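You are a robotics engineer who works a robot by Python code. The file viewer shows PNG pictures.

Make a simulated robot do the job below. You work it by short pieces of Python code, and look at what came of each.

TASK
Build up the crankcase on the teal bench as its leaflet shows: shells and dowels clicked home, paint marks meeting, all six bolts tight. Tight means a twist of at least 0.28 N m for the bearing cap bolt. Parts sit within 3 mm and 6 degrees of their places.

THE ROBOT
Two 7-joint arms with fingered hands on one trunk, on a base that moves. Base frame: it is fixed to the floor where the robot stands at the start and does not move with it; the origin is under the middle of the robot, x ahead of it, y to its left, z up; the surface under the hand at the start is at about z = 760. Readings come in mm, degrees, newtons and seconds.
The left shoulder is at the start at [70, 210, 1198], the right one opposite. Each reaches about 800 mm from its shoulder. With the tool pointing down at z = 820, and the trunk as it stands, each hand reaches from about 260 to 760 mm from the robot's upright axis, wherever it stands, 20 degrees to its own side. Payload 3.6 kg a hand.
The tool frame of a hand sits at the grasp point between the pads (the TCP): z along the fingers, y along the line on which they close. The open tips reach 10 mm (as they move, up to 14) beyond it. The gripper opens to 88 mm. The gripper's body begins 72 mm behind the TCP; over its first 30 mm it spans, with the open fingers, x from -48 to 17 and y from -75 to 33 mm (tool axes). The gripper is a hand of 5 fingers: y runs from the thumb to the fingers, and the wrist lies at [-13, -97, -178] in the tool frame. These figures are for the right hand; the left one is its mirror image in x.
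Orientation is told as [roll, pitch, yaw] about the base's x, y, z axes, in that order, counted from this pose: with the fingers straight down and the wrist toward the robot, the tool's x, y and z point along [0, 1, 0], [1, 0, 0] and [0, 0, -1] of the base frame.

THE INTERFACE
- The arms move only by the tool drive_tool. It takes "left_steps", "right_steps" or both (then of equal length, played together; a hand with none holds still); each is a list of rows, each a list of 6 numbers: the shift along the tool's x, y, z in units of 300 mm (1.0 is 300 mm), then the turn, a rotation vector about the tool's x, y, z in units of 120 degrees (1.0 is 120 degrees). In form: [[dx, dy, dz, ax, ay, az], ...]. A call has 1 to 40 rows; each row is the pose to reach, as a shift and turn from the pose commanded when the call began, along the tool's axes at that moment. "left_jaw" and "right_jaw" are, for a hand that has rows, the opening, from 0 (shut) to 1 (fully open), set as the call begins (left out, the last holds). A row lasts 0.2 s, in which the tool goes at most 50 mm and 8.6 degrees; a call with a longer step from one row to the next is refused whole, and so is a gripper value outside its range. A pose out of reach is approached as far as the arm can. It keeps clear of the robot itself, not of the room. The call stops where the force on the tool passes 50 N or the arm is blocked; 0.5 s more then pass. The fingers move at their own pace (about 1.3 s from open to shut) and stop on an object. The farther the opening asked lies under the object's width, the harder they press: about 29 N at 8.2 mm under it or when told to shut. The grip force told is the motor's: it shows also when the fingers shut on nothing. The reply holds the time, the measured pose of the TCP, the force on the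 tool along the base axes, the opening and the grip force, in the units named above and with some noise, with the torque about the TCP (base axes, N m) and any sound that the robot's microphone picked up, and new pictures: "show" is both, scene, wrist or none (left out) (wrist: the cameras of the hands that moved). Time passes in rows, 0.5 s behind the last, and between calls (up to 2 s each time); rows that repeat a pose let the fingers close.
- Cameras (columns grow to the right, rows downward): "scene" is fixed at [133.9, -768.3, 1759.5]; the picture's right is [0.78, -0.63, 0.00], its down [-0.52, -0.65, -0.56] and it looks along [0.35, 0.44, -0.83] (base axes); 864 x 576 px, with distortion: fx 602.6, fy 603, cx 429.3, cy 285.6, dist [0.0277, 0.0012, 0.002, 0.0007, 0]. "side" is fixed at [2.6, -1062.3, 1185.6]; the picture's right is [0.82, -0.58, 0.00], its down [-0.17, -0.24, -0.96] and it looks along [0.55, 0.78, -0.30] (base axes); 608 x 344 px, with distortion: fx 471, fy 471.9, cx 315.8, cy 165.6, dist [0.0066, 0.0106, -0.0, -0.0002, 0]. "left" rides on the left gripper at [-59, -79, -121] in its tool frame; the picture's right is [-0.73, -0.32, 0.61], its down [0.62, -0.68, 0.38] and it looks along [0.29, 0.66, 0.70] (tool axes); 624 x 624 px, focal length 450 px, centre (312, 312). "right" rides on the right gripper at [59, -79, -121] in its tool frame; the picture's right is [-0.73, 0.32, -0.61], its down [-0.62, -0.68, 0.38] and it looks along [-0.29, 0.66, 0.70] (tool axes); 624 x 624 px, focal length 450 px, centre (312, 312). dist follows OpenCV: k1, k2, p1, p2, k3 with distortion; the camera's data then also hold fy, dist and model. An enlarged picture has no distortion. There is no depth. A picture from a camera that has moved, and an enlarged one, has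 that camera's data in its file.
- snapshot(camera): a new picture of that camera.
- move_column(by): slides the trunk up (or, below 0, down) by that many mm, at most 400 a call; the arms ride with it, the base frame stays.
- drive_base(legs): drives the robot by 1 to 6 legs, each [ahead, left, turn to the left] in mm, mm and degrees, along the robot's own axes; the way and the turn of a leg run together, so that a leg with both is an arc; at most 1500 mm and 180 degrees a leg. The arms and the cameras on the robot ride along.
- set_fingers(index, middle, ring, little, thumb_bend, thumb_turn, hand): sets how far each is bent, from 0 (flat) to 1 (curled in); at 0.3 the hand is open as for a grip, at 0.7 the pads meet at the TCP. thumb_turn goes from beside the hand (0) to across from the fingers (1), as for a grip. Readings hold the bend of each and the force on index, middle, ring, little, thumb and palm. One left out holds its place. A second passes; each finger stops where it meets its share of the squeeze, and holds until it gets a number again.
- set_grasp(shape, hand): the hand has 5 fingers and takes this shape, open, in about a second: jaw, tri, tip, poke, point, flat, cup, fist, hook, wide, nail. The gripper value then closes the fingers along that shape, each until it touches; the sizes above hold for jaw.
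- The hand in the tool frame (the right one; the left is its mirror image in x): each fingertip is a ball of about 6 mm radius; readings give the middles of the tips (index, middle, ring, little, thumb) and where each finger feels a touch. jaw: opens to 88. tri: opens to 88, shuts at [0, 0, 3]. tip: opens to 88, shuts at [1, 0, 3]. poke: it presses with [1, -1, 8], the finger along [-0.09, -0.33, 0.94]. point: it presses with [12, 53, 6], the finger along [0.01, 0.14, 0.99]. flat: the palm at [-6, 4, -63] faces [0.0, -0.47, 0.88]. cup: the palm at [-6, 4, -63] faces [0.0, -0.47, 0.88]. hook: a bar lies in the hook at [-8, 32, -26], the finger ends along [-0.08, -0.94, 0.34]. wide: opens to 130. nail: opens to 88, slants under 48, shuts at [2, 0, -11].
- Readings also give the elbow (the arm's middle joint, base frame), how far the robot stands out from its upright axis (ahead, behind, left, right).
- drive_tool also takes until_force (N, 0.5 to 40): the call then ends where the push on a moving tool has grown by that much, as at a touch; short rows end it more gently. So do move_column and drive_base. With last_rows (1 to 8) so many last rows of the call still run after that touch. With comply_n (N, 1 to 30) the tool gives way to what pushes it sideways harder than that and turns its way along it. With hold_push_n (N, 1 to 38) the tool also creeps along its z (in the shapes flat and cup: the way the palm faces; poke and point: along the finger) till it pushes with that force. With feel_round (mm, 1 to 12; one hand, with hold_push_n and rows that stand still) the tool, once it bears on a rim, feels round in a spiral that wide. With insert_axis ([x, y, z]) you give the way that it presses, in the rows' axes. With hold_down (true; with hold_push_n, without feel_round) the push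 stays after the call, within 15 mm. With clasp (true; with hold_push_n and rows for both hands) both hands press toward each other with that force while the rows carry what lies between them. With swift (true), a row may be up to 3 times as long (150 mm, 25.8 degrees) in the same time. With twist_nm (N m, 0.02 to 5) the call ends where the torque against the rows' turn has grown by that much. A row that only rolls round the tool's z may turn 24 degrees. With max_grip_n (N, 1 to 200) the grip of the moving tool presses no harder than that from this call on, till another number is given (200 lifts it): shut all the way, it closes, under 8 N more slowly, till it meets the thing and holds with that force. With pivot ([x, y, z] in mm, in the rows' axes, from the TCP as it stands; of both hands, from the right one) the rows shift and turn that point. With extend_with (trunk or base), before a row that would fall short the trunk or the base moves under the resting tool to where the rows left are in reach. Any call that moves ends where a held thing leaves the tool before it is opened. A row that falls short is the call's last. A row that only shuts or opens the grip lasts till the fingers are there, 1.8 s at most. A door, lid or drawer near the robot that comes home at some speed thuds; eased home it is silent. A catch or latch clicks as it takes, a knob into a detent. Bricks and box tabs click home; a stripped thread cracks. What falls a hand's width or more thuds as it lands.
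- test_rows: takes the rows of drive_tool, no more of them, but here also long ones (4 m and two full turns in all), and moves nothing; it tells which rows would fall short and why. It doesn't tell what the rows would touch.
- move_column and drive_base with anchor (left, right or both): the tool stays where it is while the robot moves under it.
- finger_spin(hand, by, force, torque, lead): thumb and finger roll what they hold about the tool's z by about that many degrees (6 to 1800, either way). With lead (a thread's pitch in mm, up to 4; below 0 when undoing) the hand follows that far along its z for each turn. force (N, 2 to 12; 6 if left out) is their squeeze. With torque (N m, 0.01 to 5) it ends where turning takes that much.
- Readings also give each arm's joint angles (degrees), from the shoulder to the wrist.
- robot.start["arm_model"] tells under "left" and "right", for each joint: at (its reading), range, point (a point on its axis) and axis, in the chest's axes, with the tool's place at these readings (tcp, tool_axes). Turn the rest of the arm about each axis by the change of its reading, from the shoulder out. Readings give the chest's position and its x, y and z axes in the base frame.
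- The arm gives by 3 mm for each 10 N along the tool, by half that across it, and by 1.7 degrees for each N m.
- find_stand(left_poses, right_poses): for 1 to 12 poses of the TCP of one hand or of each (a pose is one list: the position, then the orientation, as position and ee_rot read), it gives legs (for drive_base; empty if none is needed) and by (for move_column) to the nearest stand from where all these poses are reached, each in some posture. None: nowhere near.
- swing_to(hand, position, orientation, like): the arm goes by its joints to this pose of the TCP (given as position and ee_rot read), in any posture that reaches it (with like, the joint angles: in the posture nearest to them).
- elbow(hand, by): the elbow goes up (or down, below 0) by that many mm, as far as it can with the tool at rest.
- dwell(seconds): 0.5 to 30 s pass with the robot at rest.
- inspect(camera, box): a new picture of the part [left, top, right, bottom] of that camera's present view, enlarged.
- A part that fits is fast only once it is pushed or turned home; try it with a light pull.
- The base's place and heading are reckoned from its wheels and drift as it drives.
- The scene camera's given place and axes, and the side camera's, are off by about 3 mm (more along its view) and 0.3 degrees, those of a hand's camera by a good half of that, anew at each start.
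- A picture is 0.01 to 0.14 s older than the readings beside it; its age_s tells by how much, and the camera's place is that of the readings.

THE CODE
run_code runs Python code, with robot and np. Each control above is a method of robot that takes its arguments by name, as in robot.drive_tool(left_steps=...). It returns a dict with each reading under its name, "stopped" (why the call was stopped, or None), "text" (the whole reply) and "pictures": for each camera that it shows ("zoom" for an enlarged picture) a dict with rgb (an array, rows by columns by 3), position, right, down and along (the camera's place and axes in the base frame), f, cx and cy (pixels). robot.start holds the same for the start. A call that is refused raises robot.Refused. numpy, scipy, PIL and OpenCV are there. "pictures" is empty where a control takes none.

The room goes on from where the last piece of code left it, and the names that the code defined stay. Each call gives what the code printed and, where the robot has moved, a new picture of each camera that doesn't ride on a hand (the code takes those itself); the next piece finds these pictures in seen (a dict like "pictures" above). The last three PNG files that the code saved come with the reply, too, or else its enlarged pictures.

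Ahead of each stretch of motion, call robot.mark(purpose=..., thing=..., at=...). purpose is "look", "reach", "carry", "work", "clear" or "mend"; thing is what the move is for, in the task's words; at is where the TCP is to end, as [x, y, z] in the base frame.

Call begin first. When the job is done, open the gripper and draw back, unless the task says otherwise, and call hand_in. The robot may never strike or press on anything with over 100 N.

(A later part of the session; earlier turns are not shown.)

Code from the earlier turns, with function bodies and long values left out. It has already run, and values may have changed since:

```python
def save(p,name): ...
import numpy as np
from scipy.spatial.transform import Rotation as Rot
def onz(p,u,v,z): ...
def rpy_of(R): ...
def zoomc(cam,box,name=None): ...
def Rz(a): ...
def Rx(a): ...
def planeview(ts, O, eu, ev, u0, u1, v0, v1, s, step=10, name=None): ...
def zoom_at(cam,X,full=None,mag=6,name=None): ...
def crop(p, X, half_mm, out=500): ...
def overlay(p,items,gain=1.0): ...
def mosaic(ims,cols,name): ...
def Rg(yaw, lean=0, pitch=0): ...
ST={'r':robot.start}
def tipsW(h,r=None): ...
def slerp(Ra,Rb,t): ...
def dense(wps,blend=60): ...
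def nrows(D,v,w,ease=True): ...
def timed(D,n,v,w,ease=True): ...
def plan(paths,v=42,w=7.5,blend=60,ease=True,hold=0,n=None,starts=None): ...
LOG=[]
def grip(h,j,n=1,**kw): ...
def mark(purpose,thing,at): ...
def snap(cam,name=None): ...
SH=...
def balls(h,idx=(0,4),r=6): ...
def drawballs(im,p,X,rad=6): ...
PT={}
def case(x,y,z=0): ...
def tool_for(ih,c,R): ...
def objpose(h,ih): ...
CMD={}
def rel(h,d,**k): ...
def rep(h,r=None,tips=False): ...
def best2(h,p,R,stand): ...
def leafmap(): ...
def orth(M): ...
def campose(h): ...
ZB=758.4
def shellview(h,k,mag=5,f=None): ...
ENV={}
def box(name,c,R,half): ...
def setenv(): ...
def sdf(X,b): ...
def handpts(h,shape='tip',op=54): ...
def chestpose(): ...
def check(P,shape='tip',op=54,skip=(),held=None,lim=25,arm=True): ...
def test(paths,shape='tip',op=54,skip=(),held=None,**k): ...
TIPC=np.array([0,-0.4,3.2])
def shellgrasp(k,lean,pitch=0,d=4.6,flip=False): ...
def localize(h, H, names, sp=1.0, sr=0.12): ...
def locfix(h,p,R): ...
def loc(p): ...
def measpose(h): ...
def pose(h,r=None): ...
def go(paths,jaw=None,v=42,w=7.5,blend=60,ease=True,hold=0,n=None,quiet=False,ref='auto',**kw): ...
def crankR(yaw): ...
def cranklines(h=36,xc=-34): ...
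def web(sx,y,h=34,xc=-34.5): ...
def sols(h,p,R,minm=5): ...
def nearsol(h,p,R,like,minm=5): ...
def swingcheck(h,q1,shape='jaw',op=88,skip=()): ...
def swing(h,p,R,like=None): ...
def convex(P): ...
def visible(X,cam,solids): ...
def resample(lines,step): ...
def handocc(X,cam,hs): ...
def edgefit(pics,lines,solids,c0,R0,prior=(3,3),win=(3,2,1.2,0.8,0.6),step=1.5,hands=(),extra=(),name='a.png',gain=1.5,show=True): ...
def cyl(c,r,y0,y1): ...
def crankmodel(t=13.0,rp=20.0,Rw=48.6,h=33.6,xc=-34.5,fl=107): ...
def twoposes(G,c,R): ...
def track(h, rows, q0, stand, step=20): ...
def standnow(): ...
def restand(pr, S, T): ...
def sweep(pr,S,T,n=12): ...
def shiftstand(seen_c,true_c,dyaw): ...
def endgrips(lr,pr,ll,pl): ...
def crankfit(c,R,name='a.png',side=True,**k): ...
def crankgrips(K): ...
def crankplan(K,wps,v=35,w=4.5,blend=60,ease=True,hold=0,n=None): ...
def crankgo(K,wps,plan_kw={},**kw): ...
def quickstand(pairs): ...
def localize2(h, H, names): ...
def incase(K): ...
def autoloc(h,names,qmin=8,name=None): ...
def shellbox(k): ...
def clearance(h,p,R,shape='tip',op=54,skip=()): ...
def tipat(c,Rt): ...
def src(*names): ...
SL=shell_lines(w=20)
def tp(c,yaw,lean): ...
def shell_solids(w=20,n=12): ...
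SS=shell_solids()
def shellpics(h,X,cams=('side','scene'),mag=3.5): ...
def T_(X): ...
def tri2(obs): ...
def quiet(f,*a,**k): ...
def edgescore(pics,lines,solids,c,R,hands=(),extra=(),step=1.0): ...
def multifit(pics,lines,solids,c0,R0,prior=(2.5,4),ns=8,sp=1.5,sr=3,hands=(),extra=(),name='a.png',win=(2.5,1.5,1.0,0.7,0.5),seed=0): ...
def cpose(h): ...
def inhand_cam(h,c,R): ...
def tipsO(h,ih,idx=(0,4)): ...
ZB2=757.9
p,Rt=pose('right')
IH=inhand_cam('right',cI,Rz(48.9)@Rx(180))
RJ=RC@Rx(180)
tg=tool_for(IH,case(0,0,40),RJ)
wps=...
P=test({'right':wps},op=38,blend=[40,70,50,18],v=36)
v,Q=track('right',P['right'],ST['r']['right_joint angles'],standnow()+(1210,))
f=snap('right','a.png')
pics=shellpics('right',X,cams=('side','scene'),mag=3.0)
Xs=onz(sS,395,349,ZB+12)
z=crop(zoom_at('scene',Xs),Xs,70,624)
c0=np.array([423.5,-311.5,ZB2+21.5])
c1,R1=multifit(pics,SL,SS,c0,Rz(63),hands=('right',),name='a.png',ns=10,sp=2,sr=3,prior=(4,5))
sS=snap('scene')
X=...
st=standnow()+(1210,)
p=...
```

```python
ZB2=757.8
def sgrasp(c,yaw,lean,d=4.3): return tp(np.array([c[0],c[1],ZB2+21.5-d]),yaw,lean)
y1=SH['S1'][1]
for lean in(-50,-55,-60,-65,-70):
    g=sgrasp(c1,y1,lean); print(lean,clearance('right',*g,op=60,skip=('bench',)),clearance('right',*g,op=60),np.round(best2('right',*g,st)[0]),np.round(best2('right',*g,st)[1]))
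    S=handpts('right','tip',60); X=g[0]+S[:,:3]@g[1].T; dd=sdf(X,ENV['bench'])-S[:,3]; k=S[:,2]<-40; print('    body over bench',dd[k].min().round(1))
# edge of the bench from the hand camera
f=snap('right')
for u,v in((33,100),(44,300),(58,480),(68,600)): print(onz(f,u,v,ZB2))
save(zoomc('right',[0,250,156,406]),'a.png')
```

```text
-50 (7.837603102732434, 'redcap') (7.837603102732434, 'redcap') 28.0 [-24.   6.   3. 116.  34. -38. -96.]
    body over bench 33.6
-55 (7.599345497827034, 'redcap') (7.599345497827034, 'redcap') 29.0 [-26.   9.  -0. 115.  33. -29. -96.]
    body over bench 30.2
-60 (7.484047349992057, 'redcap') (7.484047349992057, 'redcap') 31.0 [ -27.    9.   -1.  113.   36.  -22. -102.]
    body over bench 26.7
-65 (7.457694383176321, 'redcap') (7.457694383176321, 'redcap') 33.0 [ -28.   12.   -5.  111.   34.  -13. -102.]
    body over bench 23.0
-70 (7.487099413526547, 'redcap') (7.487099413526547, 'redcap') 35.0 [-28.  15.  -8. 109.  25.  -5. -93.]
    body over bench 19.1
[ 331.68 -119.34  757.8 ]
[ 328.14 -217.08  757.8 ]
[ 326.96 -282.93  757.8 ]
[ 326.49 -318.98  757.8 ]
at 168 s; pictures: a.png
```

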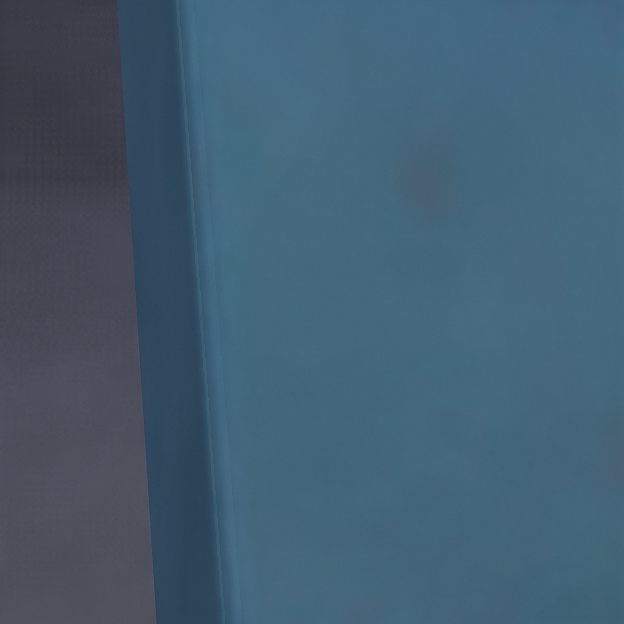

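```python
def seqrows(start,wps,blend=30,v=34,w=6.0):
    P,_=plan({'x':wps},v,w,blend,True,0,None,{'x':start}) if False else (None,None)
    D=dense([start]+list(wps),blend); n=max(nrows(D,v,w,True),1); return timed(D,n,v,w,True)
def flipplan(L1,spot,FY,L2=-85):
    cs=np.array([spot[0],spot[1],ZB2+10]); ux=Rz(FY)[:,1]      # ux: toward the negative lean side
    tc=cs+ux*4.3
    rel_=tp(tc,FY,L1+90); g2=tp(tc+[0,0,1],FY,L2)
    roll=[tp(tc+[0,0,7],FY,L1+70),tp(tc+[0,0,9],FY,-15),tp(tc+[0,0,8],FY,-45),tp(tc+[0,0,6],FY,-68),tp(tc+[0,0,3],FY,L2)]
    return cs,tc,rel_,roll,g2
L1=-58
g1=sgrasp(c1,y1,L1)
for spot,FY in(((366,-262),65),((366,-262),78),((366,-262),90)):
    cs,tc,rel_,roll,g2=flipplan(L1,spot,FY)
    A=[(g1[0]+[-5,5,34],Rg(y1,L1+15)),(g1[0]+[0,0,14],g1[1]),g1]
    B=[(g1[0]+[-2,3,22],Rg(y1,L1+8)),((g1[0]+rel_[0])/2+[0,0,32],Rg((y1+FY)/2,L1+45)),(rel_[0]+[0,0,18],Rg(FY,L1+82)),rel_]
    hov=tp(case(0,0,46),-1.2,3)
    Dp=[(g2[0]+[0,0,30],g2[1]),(np.array([420,-285,880.]),Rg(FY-15,-55)),(np.array([480,-270,975.]),Rg(28,-22)),(np.array([492,-190,1005.]),Rg(10,-5)),(hov[0]+[0,-12,20],Rg(0,2)),hov]
    rows=[]; s=pose('right'); idx=[]
    for seg in(A,B,roll+[g2],Dp):
        r_=seqrows(s,seg); rows+=r_; s=seg[-1]; idx.append(len(rows)-1)
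    v,Q=track('right',rows,ST['r']['right_joint angles'],st); print(FY,idx,v); 
    if Q is not None: print(np.round(Q[::4]).astype(int))
    check({'right':rows},'tip',60)
```

```text
65 [12, 30, 52, 74] 2.214646159649228
[[   9   57  -40  121   48  -49   -4]
 [ -13   35  -14  125   32  -57  -35]
 [ -20   34  -15  123   16  -39  -46]
 [ -25   25  -13  114    3  -19  -55]
 [ -20   30  -12  123   23  -42  -54]
 [  -9   41  -18  122   44  -56  -41]
 [   4   47  -27  113   68  -62  -37]
 [  21   50  -48   96   94  -62  -40]
 [  23   52  -53   97   95  -58  -40]
 [   9   54  -43  115   63  -49  -30]
 [   3   57  -50  125   20  -39   -9]
 [  10   58  -73  125  -33  -45   23]
 [   4   51  -76  115  -69  -55   31]
 [   4   45  -80  102  -89  -64   36]
 [   2   51  -67  124  -61  -59   19]
 [  35   57  -80  136  -16  -75   23]
 [  91   53 -114  135   24  -73   54]
 [ 106   43 -117  127   48  -67   73]
 [  96   26 -103  117   52  -78   95]]
right hand clearance {'redcap': (7.5, 12, (0, -36, -23)), 'bench': (2.1, 30, (0, -36, 3)), 'gear': (22.0, 12, (0, 36, 3)), 'jaws': (11.0, 12, (0, -36, 3)), 'nose': (13.0, 62, (2, 41, -30)), 'crankin': (4.7, 74, (0, -36, 3))} 
   arm (min,max over elbow, row) {} 
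   margins [23, 22, 21, 20, 19, 19, 19, 19, 20, 22, 25, 27, 30, 28, 25, 22, 21, 20, 20, 21, 22, 24, 26, 28, 31, 35, 38, 43, 41, 40, 38, 40, 43, 42, 37, 33, 29, 26, 23, 21, 19, 18, 18, 18, 19, 21, 23, 26, 29, 33, 37, 40, 41, 38, 31, 24, 19, 15, 11, 9, 7, 7, 7, 8, 9, 12, 14, 16, 17, 19, 20, 20, 20, 21, 20]
78 [12, 30, 52, 76] 5.4528696285988305
[[   9   57  -40  121   48  -49   -4]
 [ -13   35  -14  125   32  -57  -35]
 [ -20   34  -15  123   16  -39  -46]
 [ -25   25  -13  114    3  -19  -55]
 [ -20   30  -11  123   26  -43  -58]
 [  -5   48  -24  120   50  -52  -43]
 [  21   56  -49  109   80  -54  -43]
 [  42   52  -76   91  109  -60  -52]
 [  41   52  -75   92  107  -58  -53]
 [  22   57  -57  111   77  -48  -45]
 [  19   63  -67  122   35  -30  -22]
 [   7   62  -66  123  -28  -28   12]
 [  25   58 -100  114  -75  -52   44]
 [  20   51  -99  101  -92  -63   47]
 [  43   59 -114  124  -63  -64   39]
 [  76   59 -128  136  -23  -66   43]
 [  98   52 -129  137   11  -67   57]
 [ 121   38 -139  130   40  -55   78]
 [ 118   29 -127  122   57  -58   93]
 [ 109   16 -120  114   56  -65  111]]
right hand clearance {'redcap': (7.5, 12, (0, -36, -23)), 'bench': (2.1, 30, (0, -36, 3)), 'gear': (22.0, 12, (0, 36, 3)), 'jaws': (11.0, 12, (0, -36, 3)), 'nose': (15.1, 63, (2, 41, -30)), 'crankin': (4.7, 76, (0, -36, 3))} 
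   arm (min,max over elbow, row) {} 
   margins [23, 22, 21, 20, 19, 19, 19, 19, 20, 22, 25, 27, 30, 28, 25, 22, 21, 21, 21, 22, 24, 26, 28, 31, 34, 38, 41, 38, 33, 32, 30, 32, 35, 38, 42, 37, 33, 29, 26, 24, 22, 20, 20, 20, 20, 22, 24, 26, 30, 33, 37, 40, 42, 39, 31, 25, 20, 15, 12, 9, 7, 7, 6, 6, 7, 8, 10, 12, 14, 16, 18, 20, 20, 20, 20, 21, 20]
90 [12, 30, 52, 77] 5.731183004453748
[[   9   57  -40  121   48  -49   -4]
 [ -13   35  -14  125   32  -57  -35]
 [ -20   34  -15  123   16  -39  -46]
 [ -25   25  -13  114    3  -19  -55]
 [ -19   33  -13  122   27  -42  -57]
 [   2   54  -32  119   56  -48  -46]
 [  34   58  -65  107   88  -52  -51]
 [  58   48  -96   87  119  -60  -64]
 [  53   48  -90   87  115  -61  -63]
 [  27   55  -59  107   85  -54  -59]
 [   0   55  -38  119   62  -42  -65]
 [ -19   51  -28  120   46  -21  -78]
 [ -20   52  -39  112   53   12 -103]
 [ -29   34  -23   99   -5   28  -68]
 [ -29   44  -21  122  -47   -3   -6]
 [  31   69  -76  135  -18  -42   16]
 [  87   60 -120  137    5  -60   45]
 [ 110   47 -130  132   33  -62   65]
 [ 113   37 -123  125   53  -62   83]
 [ 101   21 -110  115   54  -73  103]]
right hand clearance {'redcap': (7.5, 12, (0, -36, -23)), 'bench': (2.1, 30, (0, -36, 3)), 'gear': (22.0, 12, (0, 36, 3)), 'jaws': (11.0, 12, (0, -36, 3)), 'plate': (24.9, 30, (-38, 27, -33)), 'nose': (16.1, 64, (1, 39, -19)), 'crankin': (4.7, 77, (0, -36, 3))} 
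   arm (min,max over elbow, row) {} 
   margins [23, 22, 21, 20, 19, 19, 19, 19, 20, 22, 25, 27, 30, 28, 25, 22, 21, 21, 22, 23, 25, 27, 30, 34, 37, 39, 36, 32, 28, 25, 24, 25, 28, 32, 37, 40, 37, 33, 30, 27, 25, 24, 23, 23, 23, 25, 26, 29, 32, 36, 40, 42, 44, 41, 33, 27, 21, 17, 13, 11, 9, 8, 7, 6, 7, 7, 8, 10, 12, 14, 16, 17, 19, 20, 20, 20, 21, 20]
at 168 s; pictures: none, as the robot has not moved
```

```python
A=[(g1[0]+[-6,8,36],Rg(y1,L1+18)),(g1[0]+[0,0,15],g1[1]),g1]
mark('mend','first upper (silver) shell',g1[0])
CMD.pop('right',None)
go({'right':A},jaw={'right':61/88},blend=[14,8],v=22,w=6)
cS1,RS1=np.array([c1[0],c1[1],ZB2+21.5]),Rz(y1)
def meas_shell(h,c,R,cams=('side','scene'),prior=(2.5,2),name='a.png',extra=()):
    pics=shellpics(h,c+R@[0,0,-10],cams)
    ch,Rh=multifit(pics[:1],SL,SS,c,R,hands=(h,),name='_t.png',ns=6,prior=prior,sr=1.5,extra=extra)
    ih=inhand_cam(h,ch,Rh); print('tips in shell (hand cam)',tipsO(h,ih),'TIPC',(TIPC-ih[0])@ih[1],'\n   (given pose)',(pose(h)[0]+pose(h)[1]@TIPC-c)@R)
    mosaic([drawballs(overlay(p,[(SL,ch,Rh) if i==0 else (SL,c,R)],1.5),p,balls(h)) for i,p in enumerate(pics)],3,name)
    return pics,ch,Rh,ih
pics,ch,Rh,IH=meas_shell('right',cS1,RS1)
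```

```text
t=170.6 right p=[ 422.25 -312.11  777.34] rpy=[-57.87  -0.03  62.97] F=[ 0.2  0.1 -0.1] T=[-0.02  0.01  0.04] w=65.0 g=0.0 ff=[0.1, 0.0, 0.0, 0.0, 0.1, 0.0] q=[-7.7, 50.1, -43.8, 114.6, -41.8, -30.9, 13.1] cz=1209.3
   err [-0.87 -0.35  0.65] 0.24 meas-cmd [-1.17 -0.49  0.88] 0.32 rows 13
scores [np.float64(0.83), np.float64(0.83), np.float64(0.83), np.float64(0.82), np.float64(0.8), np.float64(0.55)]
   0.832 [ 426.05 -313.58  779.99] [ 0.07 -0.29 63.42]
   0.83 [ 426.25 -313.57  779.95] [ 0.   -0.21 63.45]
   0.828 [ 426.3  -313.56  779.93] [-0.03 -0.17 63.46]
edgefit [ 426.17 -313.58  779.96] [ 0.05 -0.25 63.46] d [ 0.12  0.   -0.03 -0.04  0.    0.04] n [167] med 0.09
tips in shell (hand cam) [[ 34.7   -0.03  -4.85]
 [-39.49   1.69  -4.15]] TIPC [-1.39  1.06 -4.12] 
   (given pose) [-0.7   0.61 -3.66]
at 171 s; pictures: scene, side, _t.png, a.png
```

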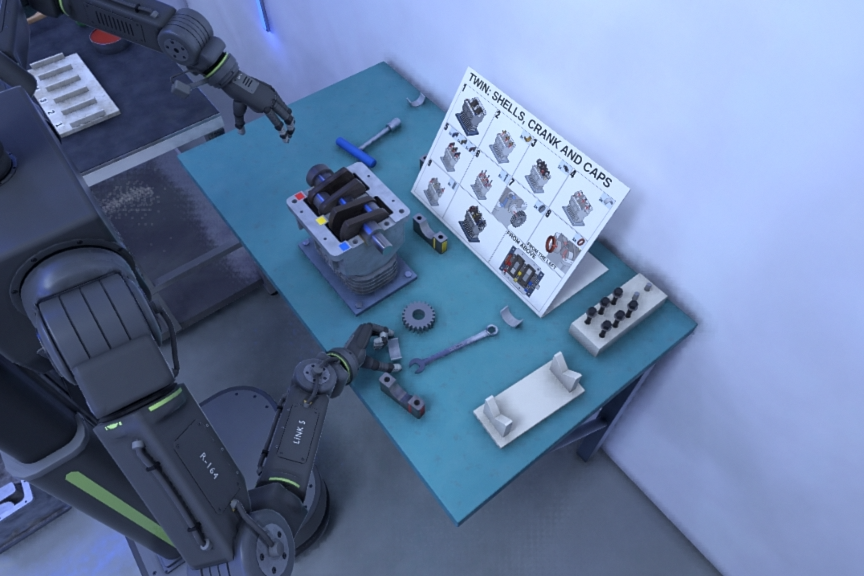

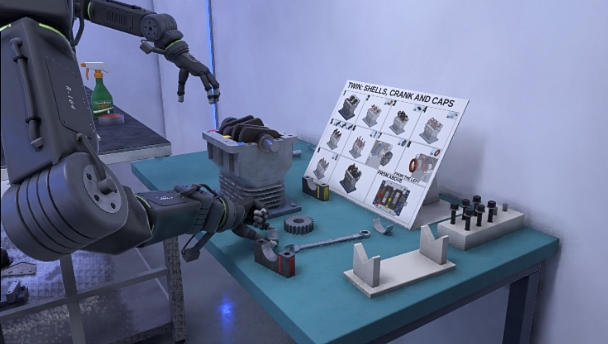

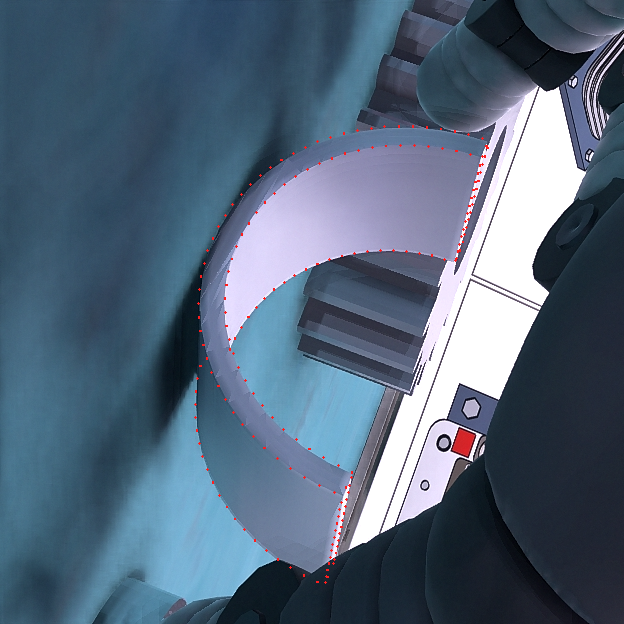

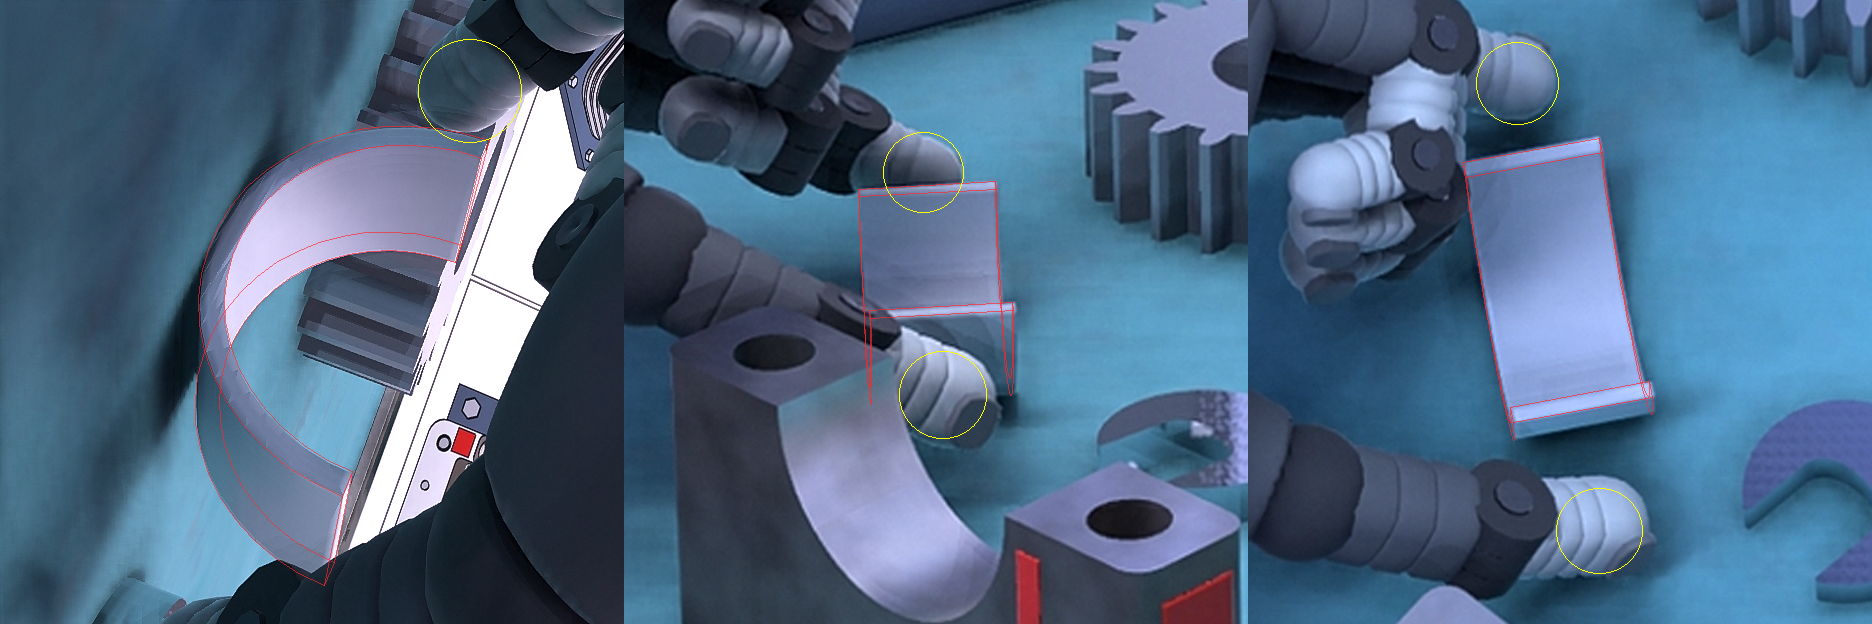

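```python
p,Rt=pose('right')
go({'right':[(p+RS1@np.array([1.2,0,0]),Rt)]},jaw={'right':0},n=1,hold=6,max_grip_n=5)
r=ST['r']; assert 33<r['right_gripper_width']<40 and r['right_finger_force']>3.5
pics,ch,Rh,IH=meas_shell('right',cS1,RS1,name='c.png')
FY=72; cs=np.array([367,-262,ZB2+10]); Rs=Rz(FY)@Rx(90)
put=tool_for(IH,cs,Rs); print(put[0],rpy_of(put[1]))
p,Rt=pose('right')
B=[(p+[-2,4,22],slerp(Rt,put[1],0.08)),((p+put[0])/2+[0,0,30],slerp(Rt,put[1],0.5)),(put[0]+[0,0,16],slerp(Rt,put[1],0.92)),(put[0]+[0,0,4],put[1])]
P=test({'right':B},op=38,blend=10,w=6)
d_=-((TIPC-IH[0])@IH[1])[2]; assert 2<d_<6.5
mark('carry','first upper (silver) shell',put[0])
go({'right':B},blend=10,w=6)
c,R=objpose('right',IH)
pics,ch,Rh,IH=meas_shell('right',c,R)
print('lowest',min((ch+l@Rh.T)[:,2].min() for l in SL)-ZB2,Rot.from_matrix(Rh@Rx(-90)).as_euler('xyz',degrees=True))
```

```text
t=172.6 right p=[ 422.93 -310.64  777.57] rpy=[-57.83  -0.04  62.95] F=[ 0.5 -0.1 -0.7] T=[-0.03  0.   -0.02] w=38.3 g=5.1 ff=[4.6, 0.0, 0.0, 0.0, 4.6, 0.1] q=[-7.2, 49.8, -44.1, 114.5, -41.3, -31.1, 12.7] cz=1209.2
   err [0.13 0.4  0.23] 0.04 meas-cmd [-0.61  0.22  0.89] 0.23 rows 7
scores [np.float64(0.84), np.float64(0.84), np.float64(0.84), np.float64(0.59), np.float64(0.59), np.float64(0.52)]
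   0.843 [ 425.44 -312.75  780.94] [ 0.53  1.04 63.79]
   0.842 [ 425.52 -312.74  780.92] [ 0.52  1.02 63.8 ]
   0.839 [ 425.63 -312.73  780.9 ] [ 0.52  0.98 63.78]
edgefit [ 425.39 -312.76  780.95] [ 0.55  1.11 63.83] d [-0.06 -0.01  0.02 -0.05  0.05  0.04] n [124] med 0.08
tips in shell (hand cam) [[ 21.65  -0.24  -4.85]
 [-27.73   0.93  -5.99]] TIPC [-0.15  0.11 -4.95] 
   (given pose) [ 0.91  0.69 -3.43]
[ 363.98 -260.75  770.63] [31.6   0.89 70.79]
17 rows: ['every row is in reach']
right hand clearance {'bench': (6.1, 16, (0, 25, 3)), 'redcap': (16.5, 0, (0, -29, -23)), 'jaws': (16.7, 0, (0, -25, 3))} 
   arm (min,max over elbow, row) {} 
   margins [27, 24, 21, 21, 20, 21, 22, 23, 25, 28, 32, 35, 39, 42, 39, 36, 34]
t=176.5 right p=[ 364.5  -260.25  774.51] rpy=[31.47  1.03 70.77] F=[ 0.4  0.  -1.2] T=[-0.04  0.   -0.01] w=37.4 g=5.0 ff=[4.5, 0.1, 0.0, 0.1, 4.7, 0.0] q=[36.3, 50.0, -67.6, 89.5, 107.0, -61.2, -45.4] cz=1208.3
   err [ 0.52  0.5  -0.12] 0.19 meas-cmd [ 0.7   0.68 -0.16] 0.26 rows 17
scores [np.float64(0.93), np.float64(0.93), np.float64(0.93), np.float64(0.93), np.float64(0.93), np.float64(0.34)]
   0.931 [ 368.94 -260.96  770.99] [86.85  0.83 72.93]
   0.93 [ 368.94 -260.92  770.92] [86.85  0.82 72.89]
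   0.93 [ 368.94 -261.11  771.23] [86.89  0.84 73.  ]
edgefit [ 368.94 -260.95  770.99] [86.82  0.83 72.99] d [ 0.    0.   -0.01 -0.01 -0.03  0.06] n [112] med 0.05
tips in shell (hand cam) [[ 22.26   1.4   -4.03]
 [-27.19   2.7   -6.04]] TIPC [-1.01  1.5  -5.35] 
   (given pose) [-0.15  0.11 -4.95]
lowest 1.973732188628901 [-3.18  0.83 72.99]
at 177 s; pictures: scene, side, c.png, _t.png, a.png
```

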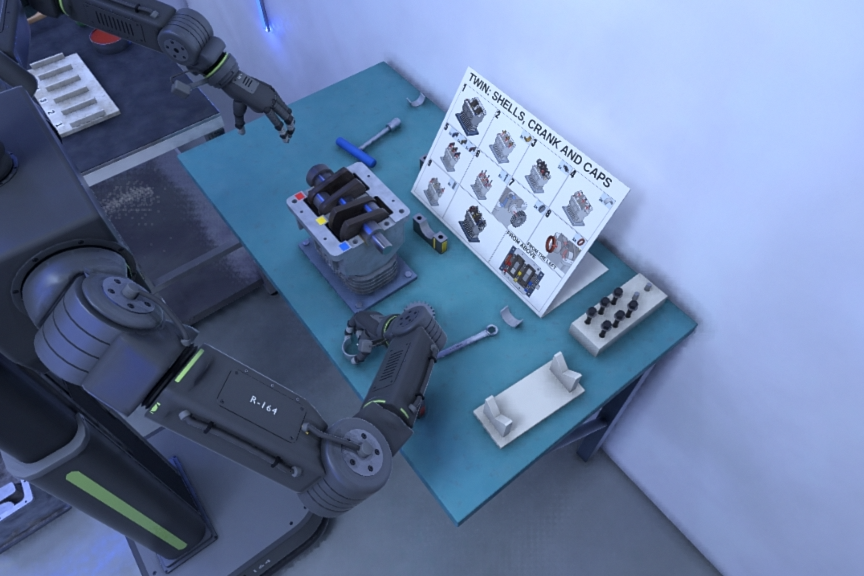

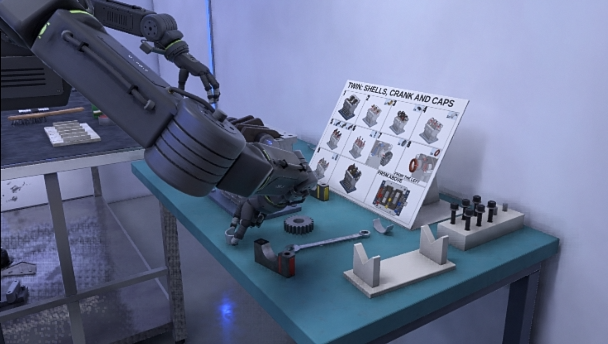

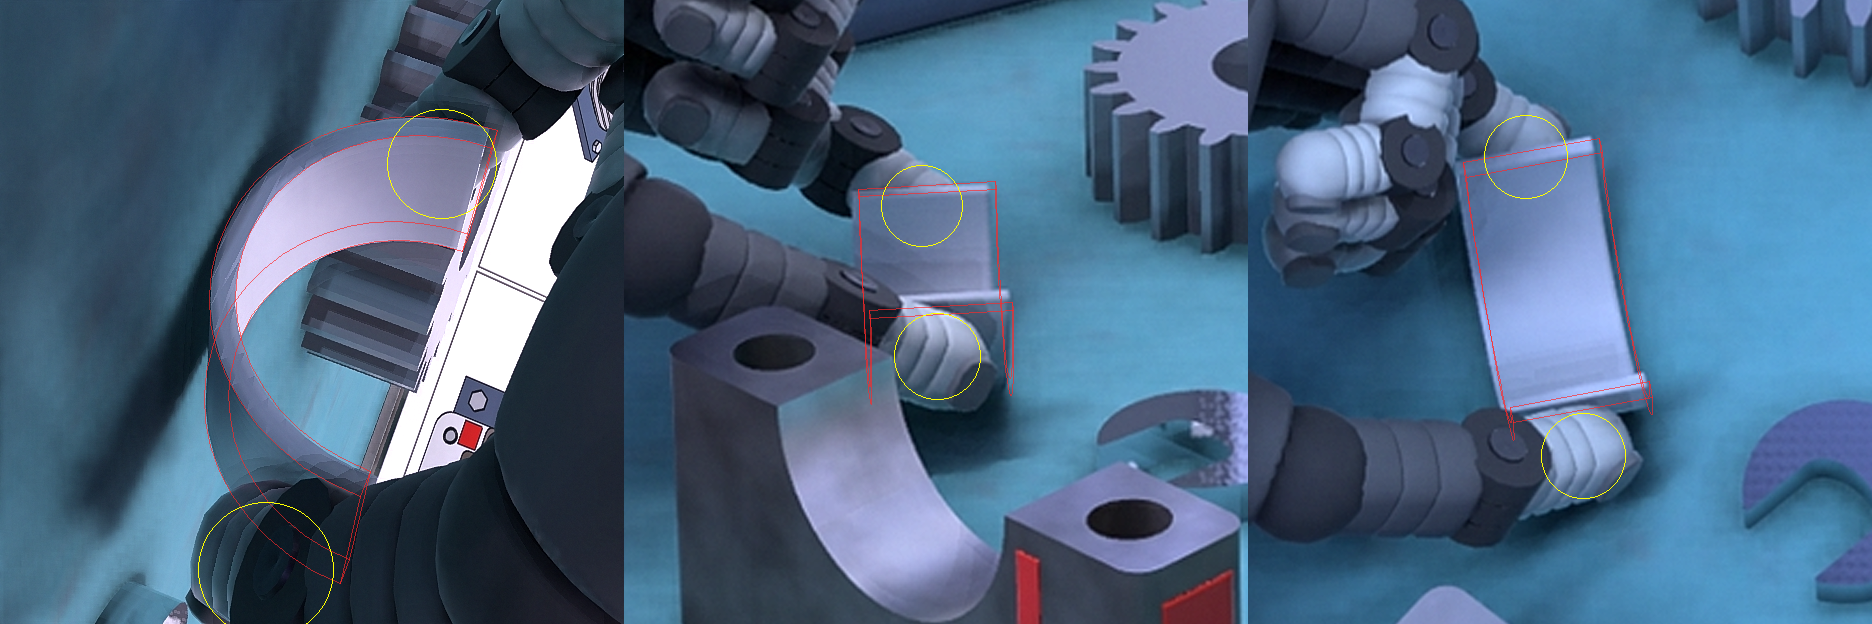

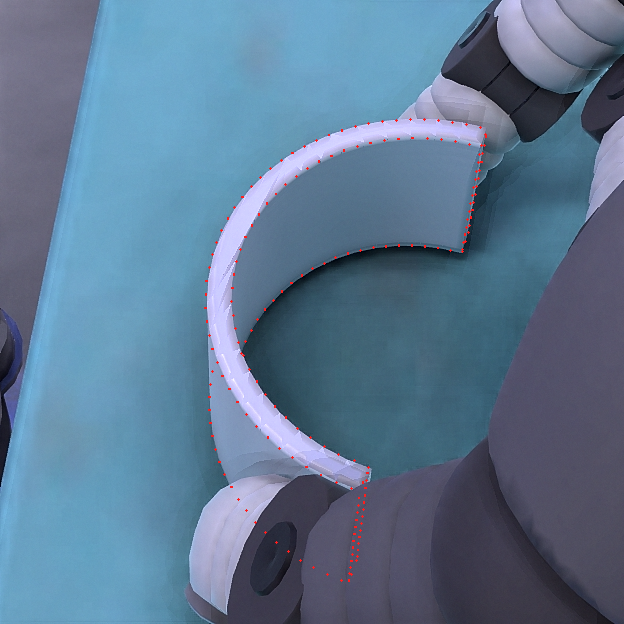

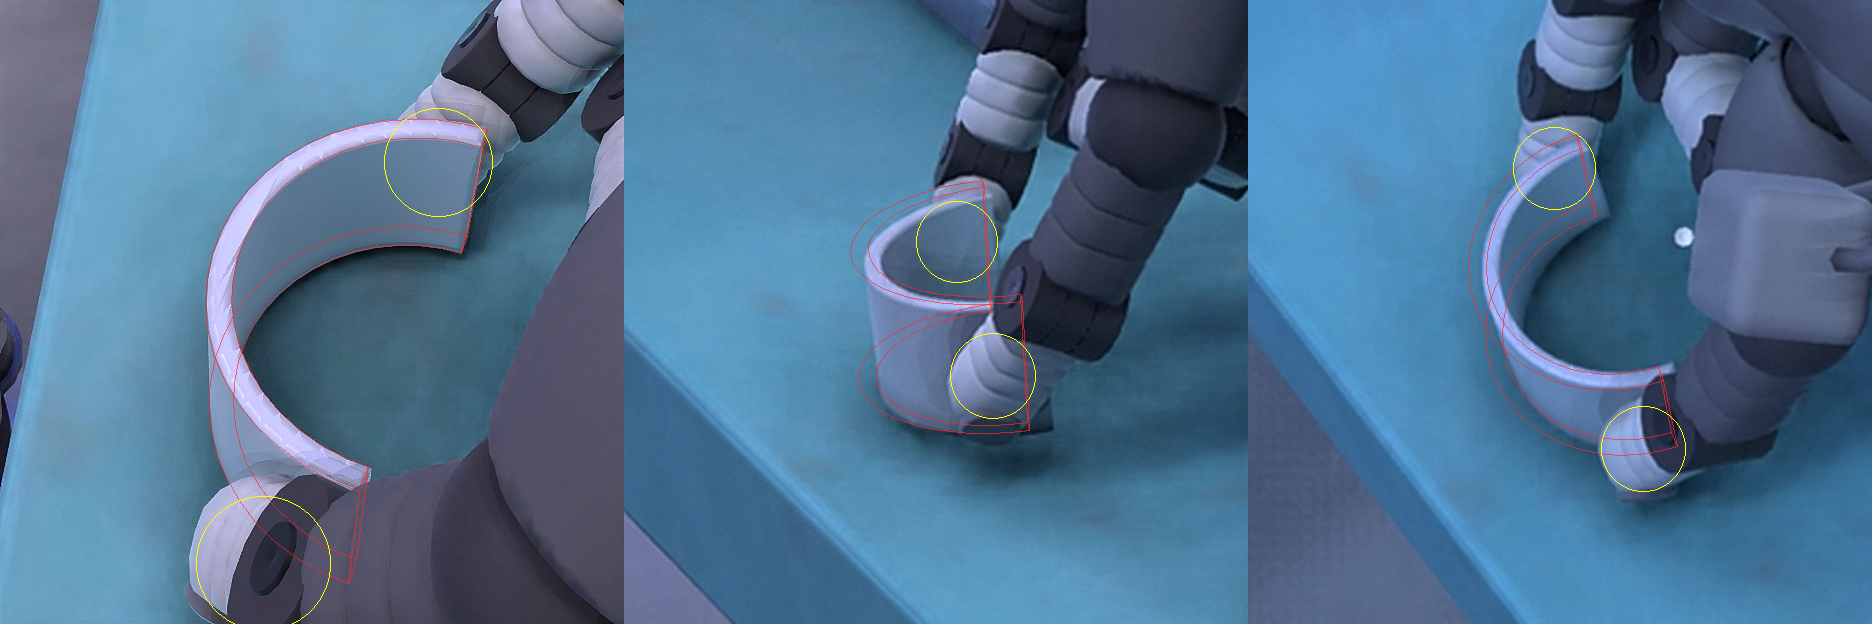

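```python
rel('right',[0,0,-2.6],n=2)
mark('reach','first upper (silver) shell',[360,-260,770])
grip('right',61/88)
cS=np.array([ch[0],ch[1],ZB2+10]); RS=Rz(73)@Rx(90)
pics=shellpics('right',cS+RS@[0,0,-10])
c3,R3=multifit(pics[1:],SL,SS,cS,RS,hands=('right',),name='b.png',ns=5)
yw=Rot.from_matrix(R3@Rx(-90)).as_euler('xyz',degrees=True); print(yw)
FY=yw[2]; cS=np.array([c3[0],c3[1],ZB2+10]); RS=Rz(FY)@Rx(90)
cs,tc,rel_,roll,g2=flipplan(-58,cS[:2],FY,L2=-86); print(tc,(tipsW('right')[[0,4]]-cS)@RS)
P=test({'right':roll},op=61,blend=1,w=6)
rows=P['right']; S=handpts('right','tip',61); k=S[:,2]<-20
print([round(float((sdf(p+S[k,:3]@R.T,ENV['bench'])-S[k,3]).min()),1) for p,R in rows])
box('S1',cS+RS@[0,0,-10.75],RS,[21.5,10,10.75]); check(P,'tip',61); ENV.pop('S1')
```

```text
t=177.3 right p=[ 364.3  -259.91  772.4 ] rpy=[31.34  1.08 70.71] F=[ 0.4 -0.5  0.2] T=[ 0.04 -0.03  0.01] w=37.4 g=5.4 ff=[4.4, 0.0, 0.0, 0.0, 4.7, 0.1] q=[36.0, 49.9, -67.6, 89.2, 106.8, -61.0, -45.7] cz=1208.4
   err [-0.2   0.34  0.49] 0.15 meas-cmd [0.19 0.9  0.56] 0.37 rows 2
t=179.0 right p=[ 364.19 -259.91  772.12] rpy=[31.36  1.12 70.74] F=[-0.2 -0.9  0.2] T=[0.   0.04 0.03] w=60.3 g=0.1 ff=[0.0, 0.0, 0.0, 0.0, 0.0, 0.0] q=[36.0, 49.9, -67.6, 89.2, 106.8, -61.0, -45.7] cz=1208.3
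  tips [[-0.3, 36.0, 2.8], [-7.1, -3.1, -40.4], [-20.8, -6.0, -47.9], [-29.7, -6.8, -52.9], [0.6, -37.3, 1.7]] bend [0.42, 0.93, 0.95, 0.97, 0.41, 1.0]
scores [np.float64(0.89), np.float64(0.89), np.float64(0.89), np.float64(0.89), np.float64(0.34)]
   0.893 [ 369.41 -262.23  767.75] [89.53 -0.98 74.12]
   0.893 [ 369.41 -262.22  767.71] [89.5  -0.89 74.09]
   0.892 [ 369.41 -262.22  767.71] [89.51 -0.9  74.06]
edgefit [ 369.41 -262.22  767.71] [89.52 -0.89 74.08] d [ 0.    0.01 -0.04 -0.09  0.01 -0.04] n [101, 137] med 0.06
[-0.48 -0.89 74.08]
[ 365.28 -261.04  767.8 ] [[ 36.74   1.07  -4.76]
 [-36.38   3.91  -9.22]]
22 rows: ['every row is in reach']
right hand clearance {'bench': (3.8, 21, (3, 34, -42))} 
   arm (min,max over elbow, row) {} 
   margins [36, 39, 42, 40, 36, 32, 28, 25, 23, 21, 20, 19, 19, 20, 22, 24, 26, 30, 34, 38, 41, 42]
[16.9, 22.3, 29.0, 32.5, 33.7, 34.3, 34.7, 34.6, 34.2, 33.3, 32.0, 30.4, 28.6, 26.5, 24.1, 21.4, 18.6, 15.5, 12.0, 8.3, 5.6, 3.8]
right hand clearance {'bench': (3.8, 21, (3, 34, -42)), 'S1': (2.6, 21, (-9, 18, -24))} 
   arm (min,max over elbow, row) {} 
   margins [36, 39, 42, 40, 36, 32, 28, 25, 23, 21, 20, 19, 19, 20, 22, 24, 26, 30, 34, 38, 41, 42]
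at 179 s; pictures: scene, side, b.png
```

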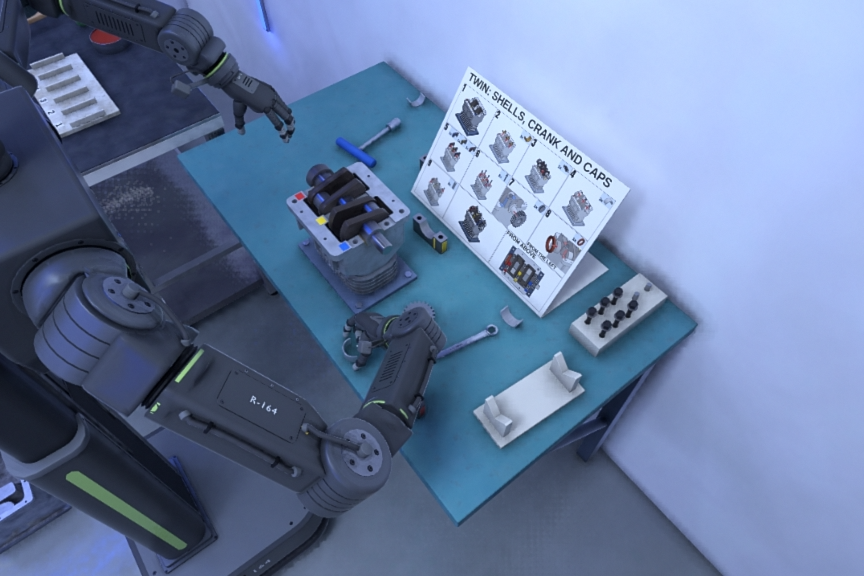

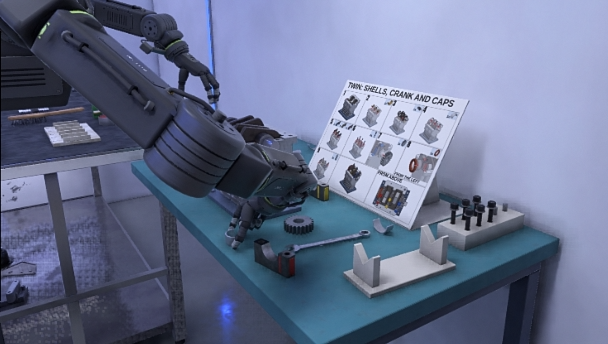

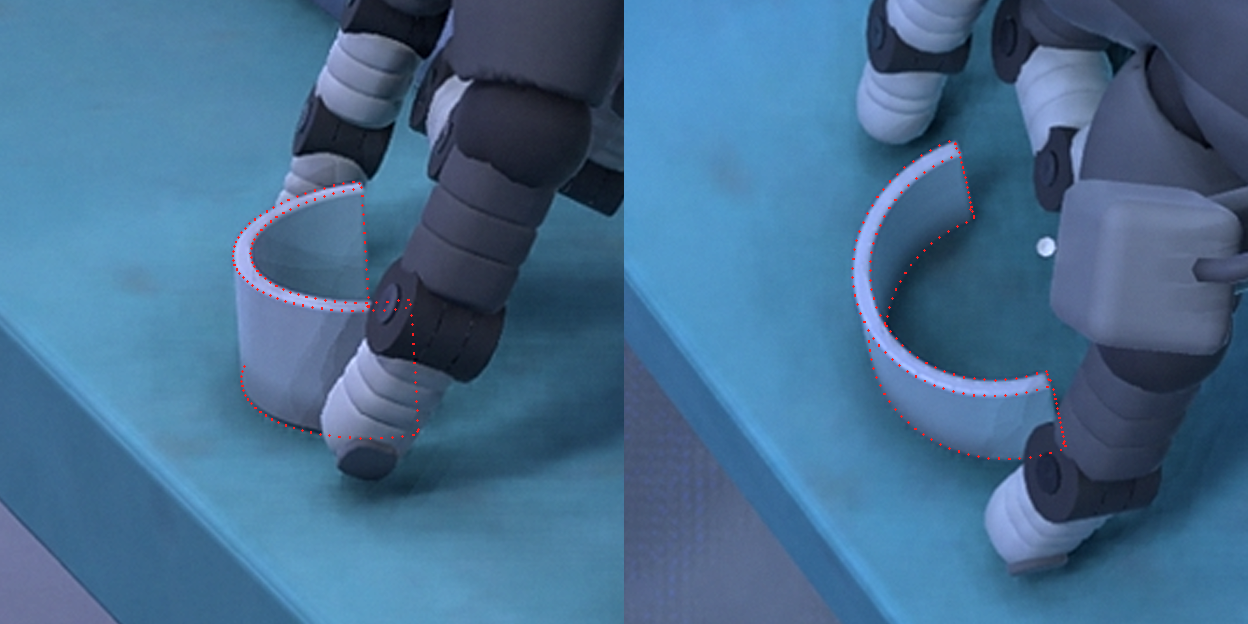

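```python
ux=Rz(FY)[:,1]; L2=-86
roll=[tp(tc+ux*3+[0,0,9],FY,12),tp(tc+ux*3+[0,0,12],FY,-15),tp(tc+ux*4+[0,0,11],FY,-45),tp(tc+ux*4+[0,0,8],FY,-68),tp(tc+ux*2+[0,0,3],FY,L2)]
mark('reach','first upper (silver) shell',g2[0])
go({'right':roll},blend=1,w=6.0)
pics,ch,Rh,IH=meas_shell('right',cS,RS)
```

```text
t=183.9 right p=[ 359.51 -260.    770.52] rpy=[-85.94  -0.47  74.07] F=[-0.7 -0.3 -1.5] T=[0.02 0.   0.  ] w=60.3 g=0.1 ff=[0.0, 0.1, 0.0, 0.0, 0.0, 0.0] q=[-36.3, -5.1, 4.8, 101.2, -58.0, 36.3, -38.0] cz=1208.5
   err [-0.88 -0.77 -0.5 ] 0.48 meas-cmd [-1.2  -0.46 -0.69] 0.45 rows 22
scores [np.float64(0.16), np.float64(0.16), np.float64(0.16), np.float64(0.15), np.float64(0.15), np.float64(0.1)]
   0.16 [ 369.83 -262.99  768.16] [94.64  1.35 74.66]
   0.158 [ 371.55 -263.01  770.22] [88.89  1.89 73.98]
   0.156 [ 369.34 -262.86  767.47] [96.06  0.09 74.65]
edgefit [ 369.72 -263.04  768.05] [94.73  1.72 74.68] d [-0.11 -0.05 -0.1  -0.34  0.19  0.02] n [19] med 0.06
tips in shell (hand cam) [[ 35.32   3.72  -7.25]
 [-37.87  -0.29  -8.89]] TIPC [-1.04  1.89 -7.12] 
   (given pose) [-0.98  2.49 -6.94]
at 184 s; pictures: scene, side, _t.png, a.png
```

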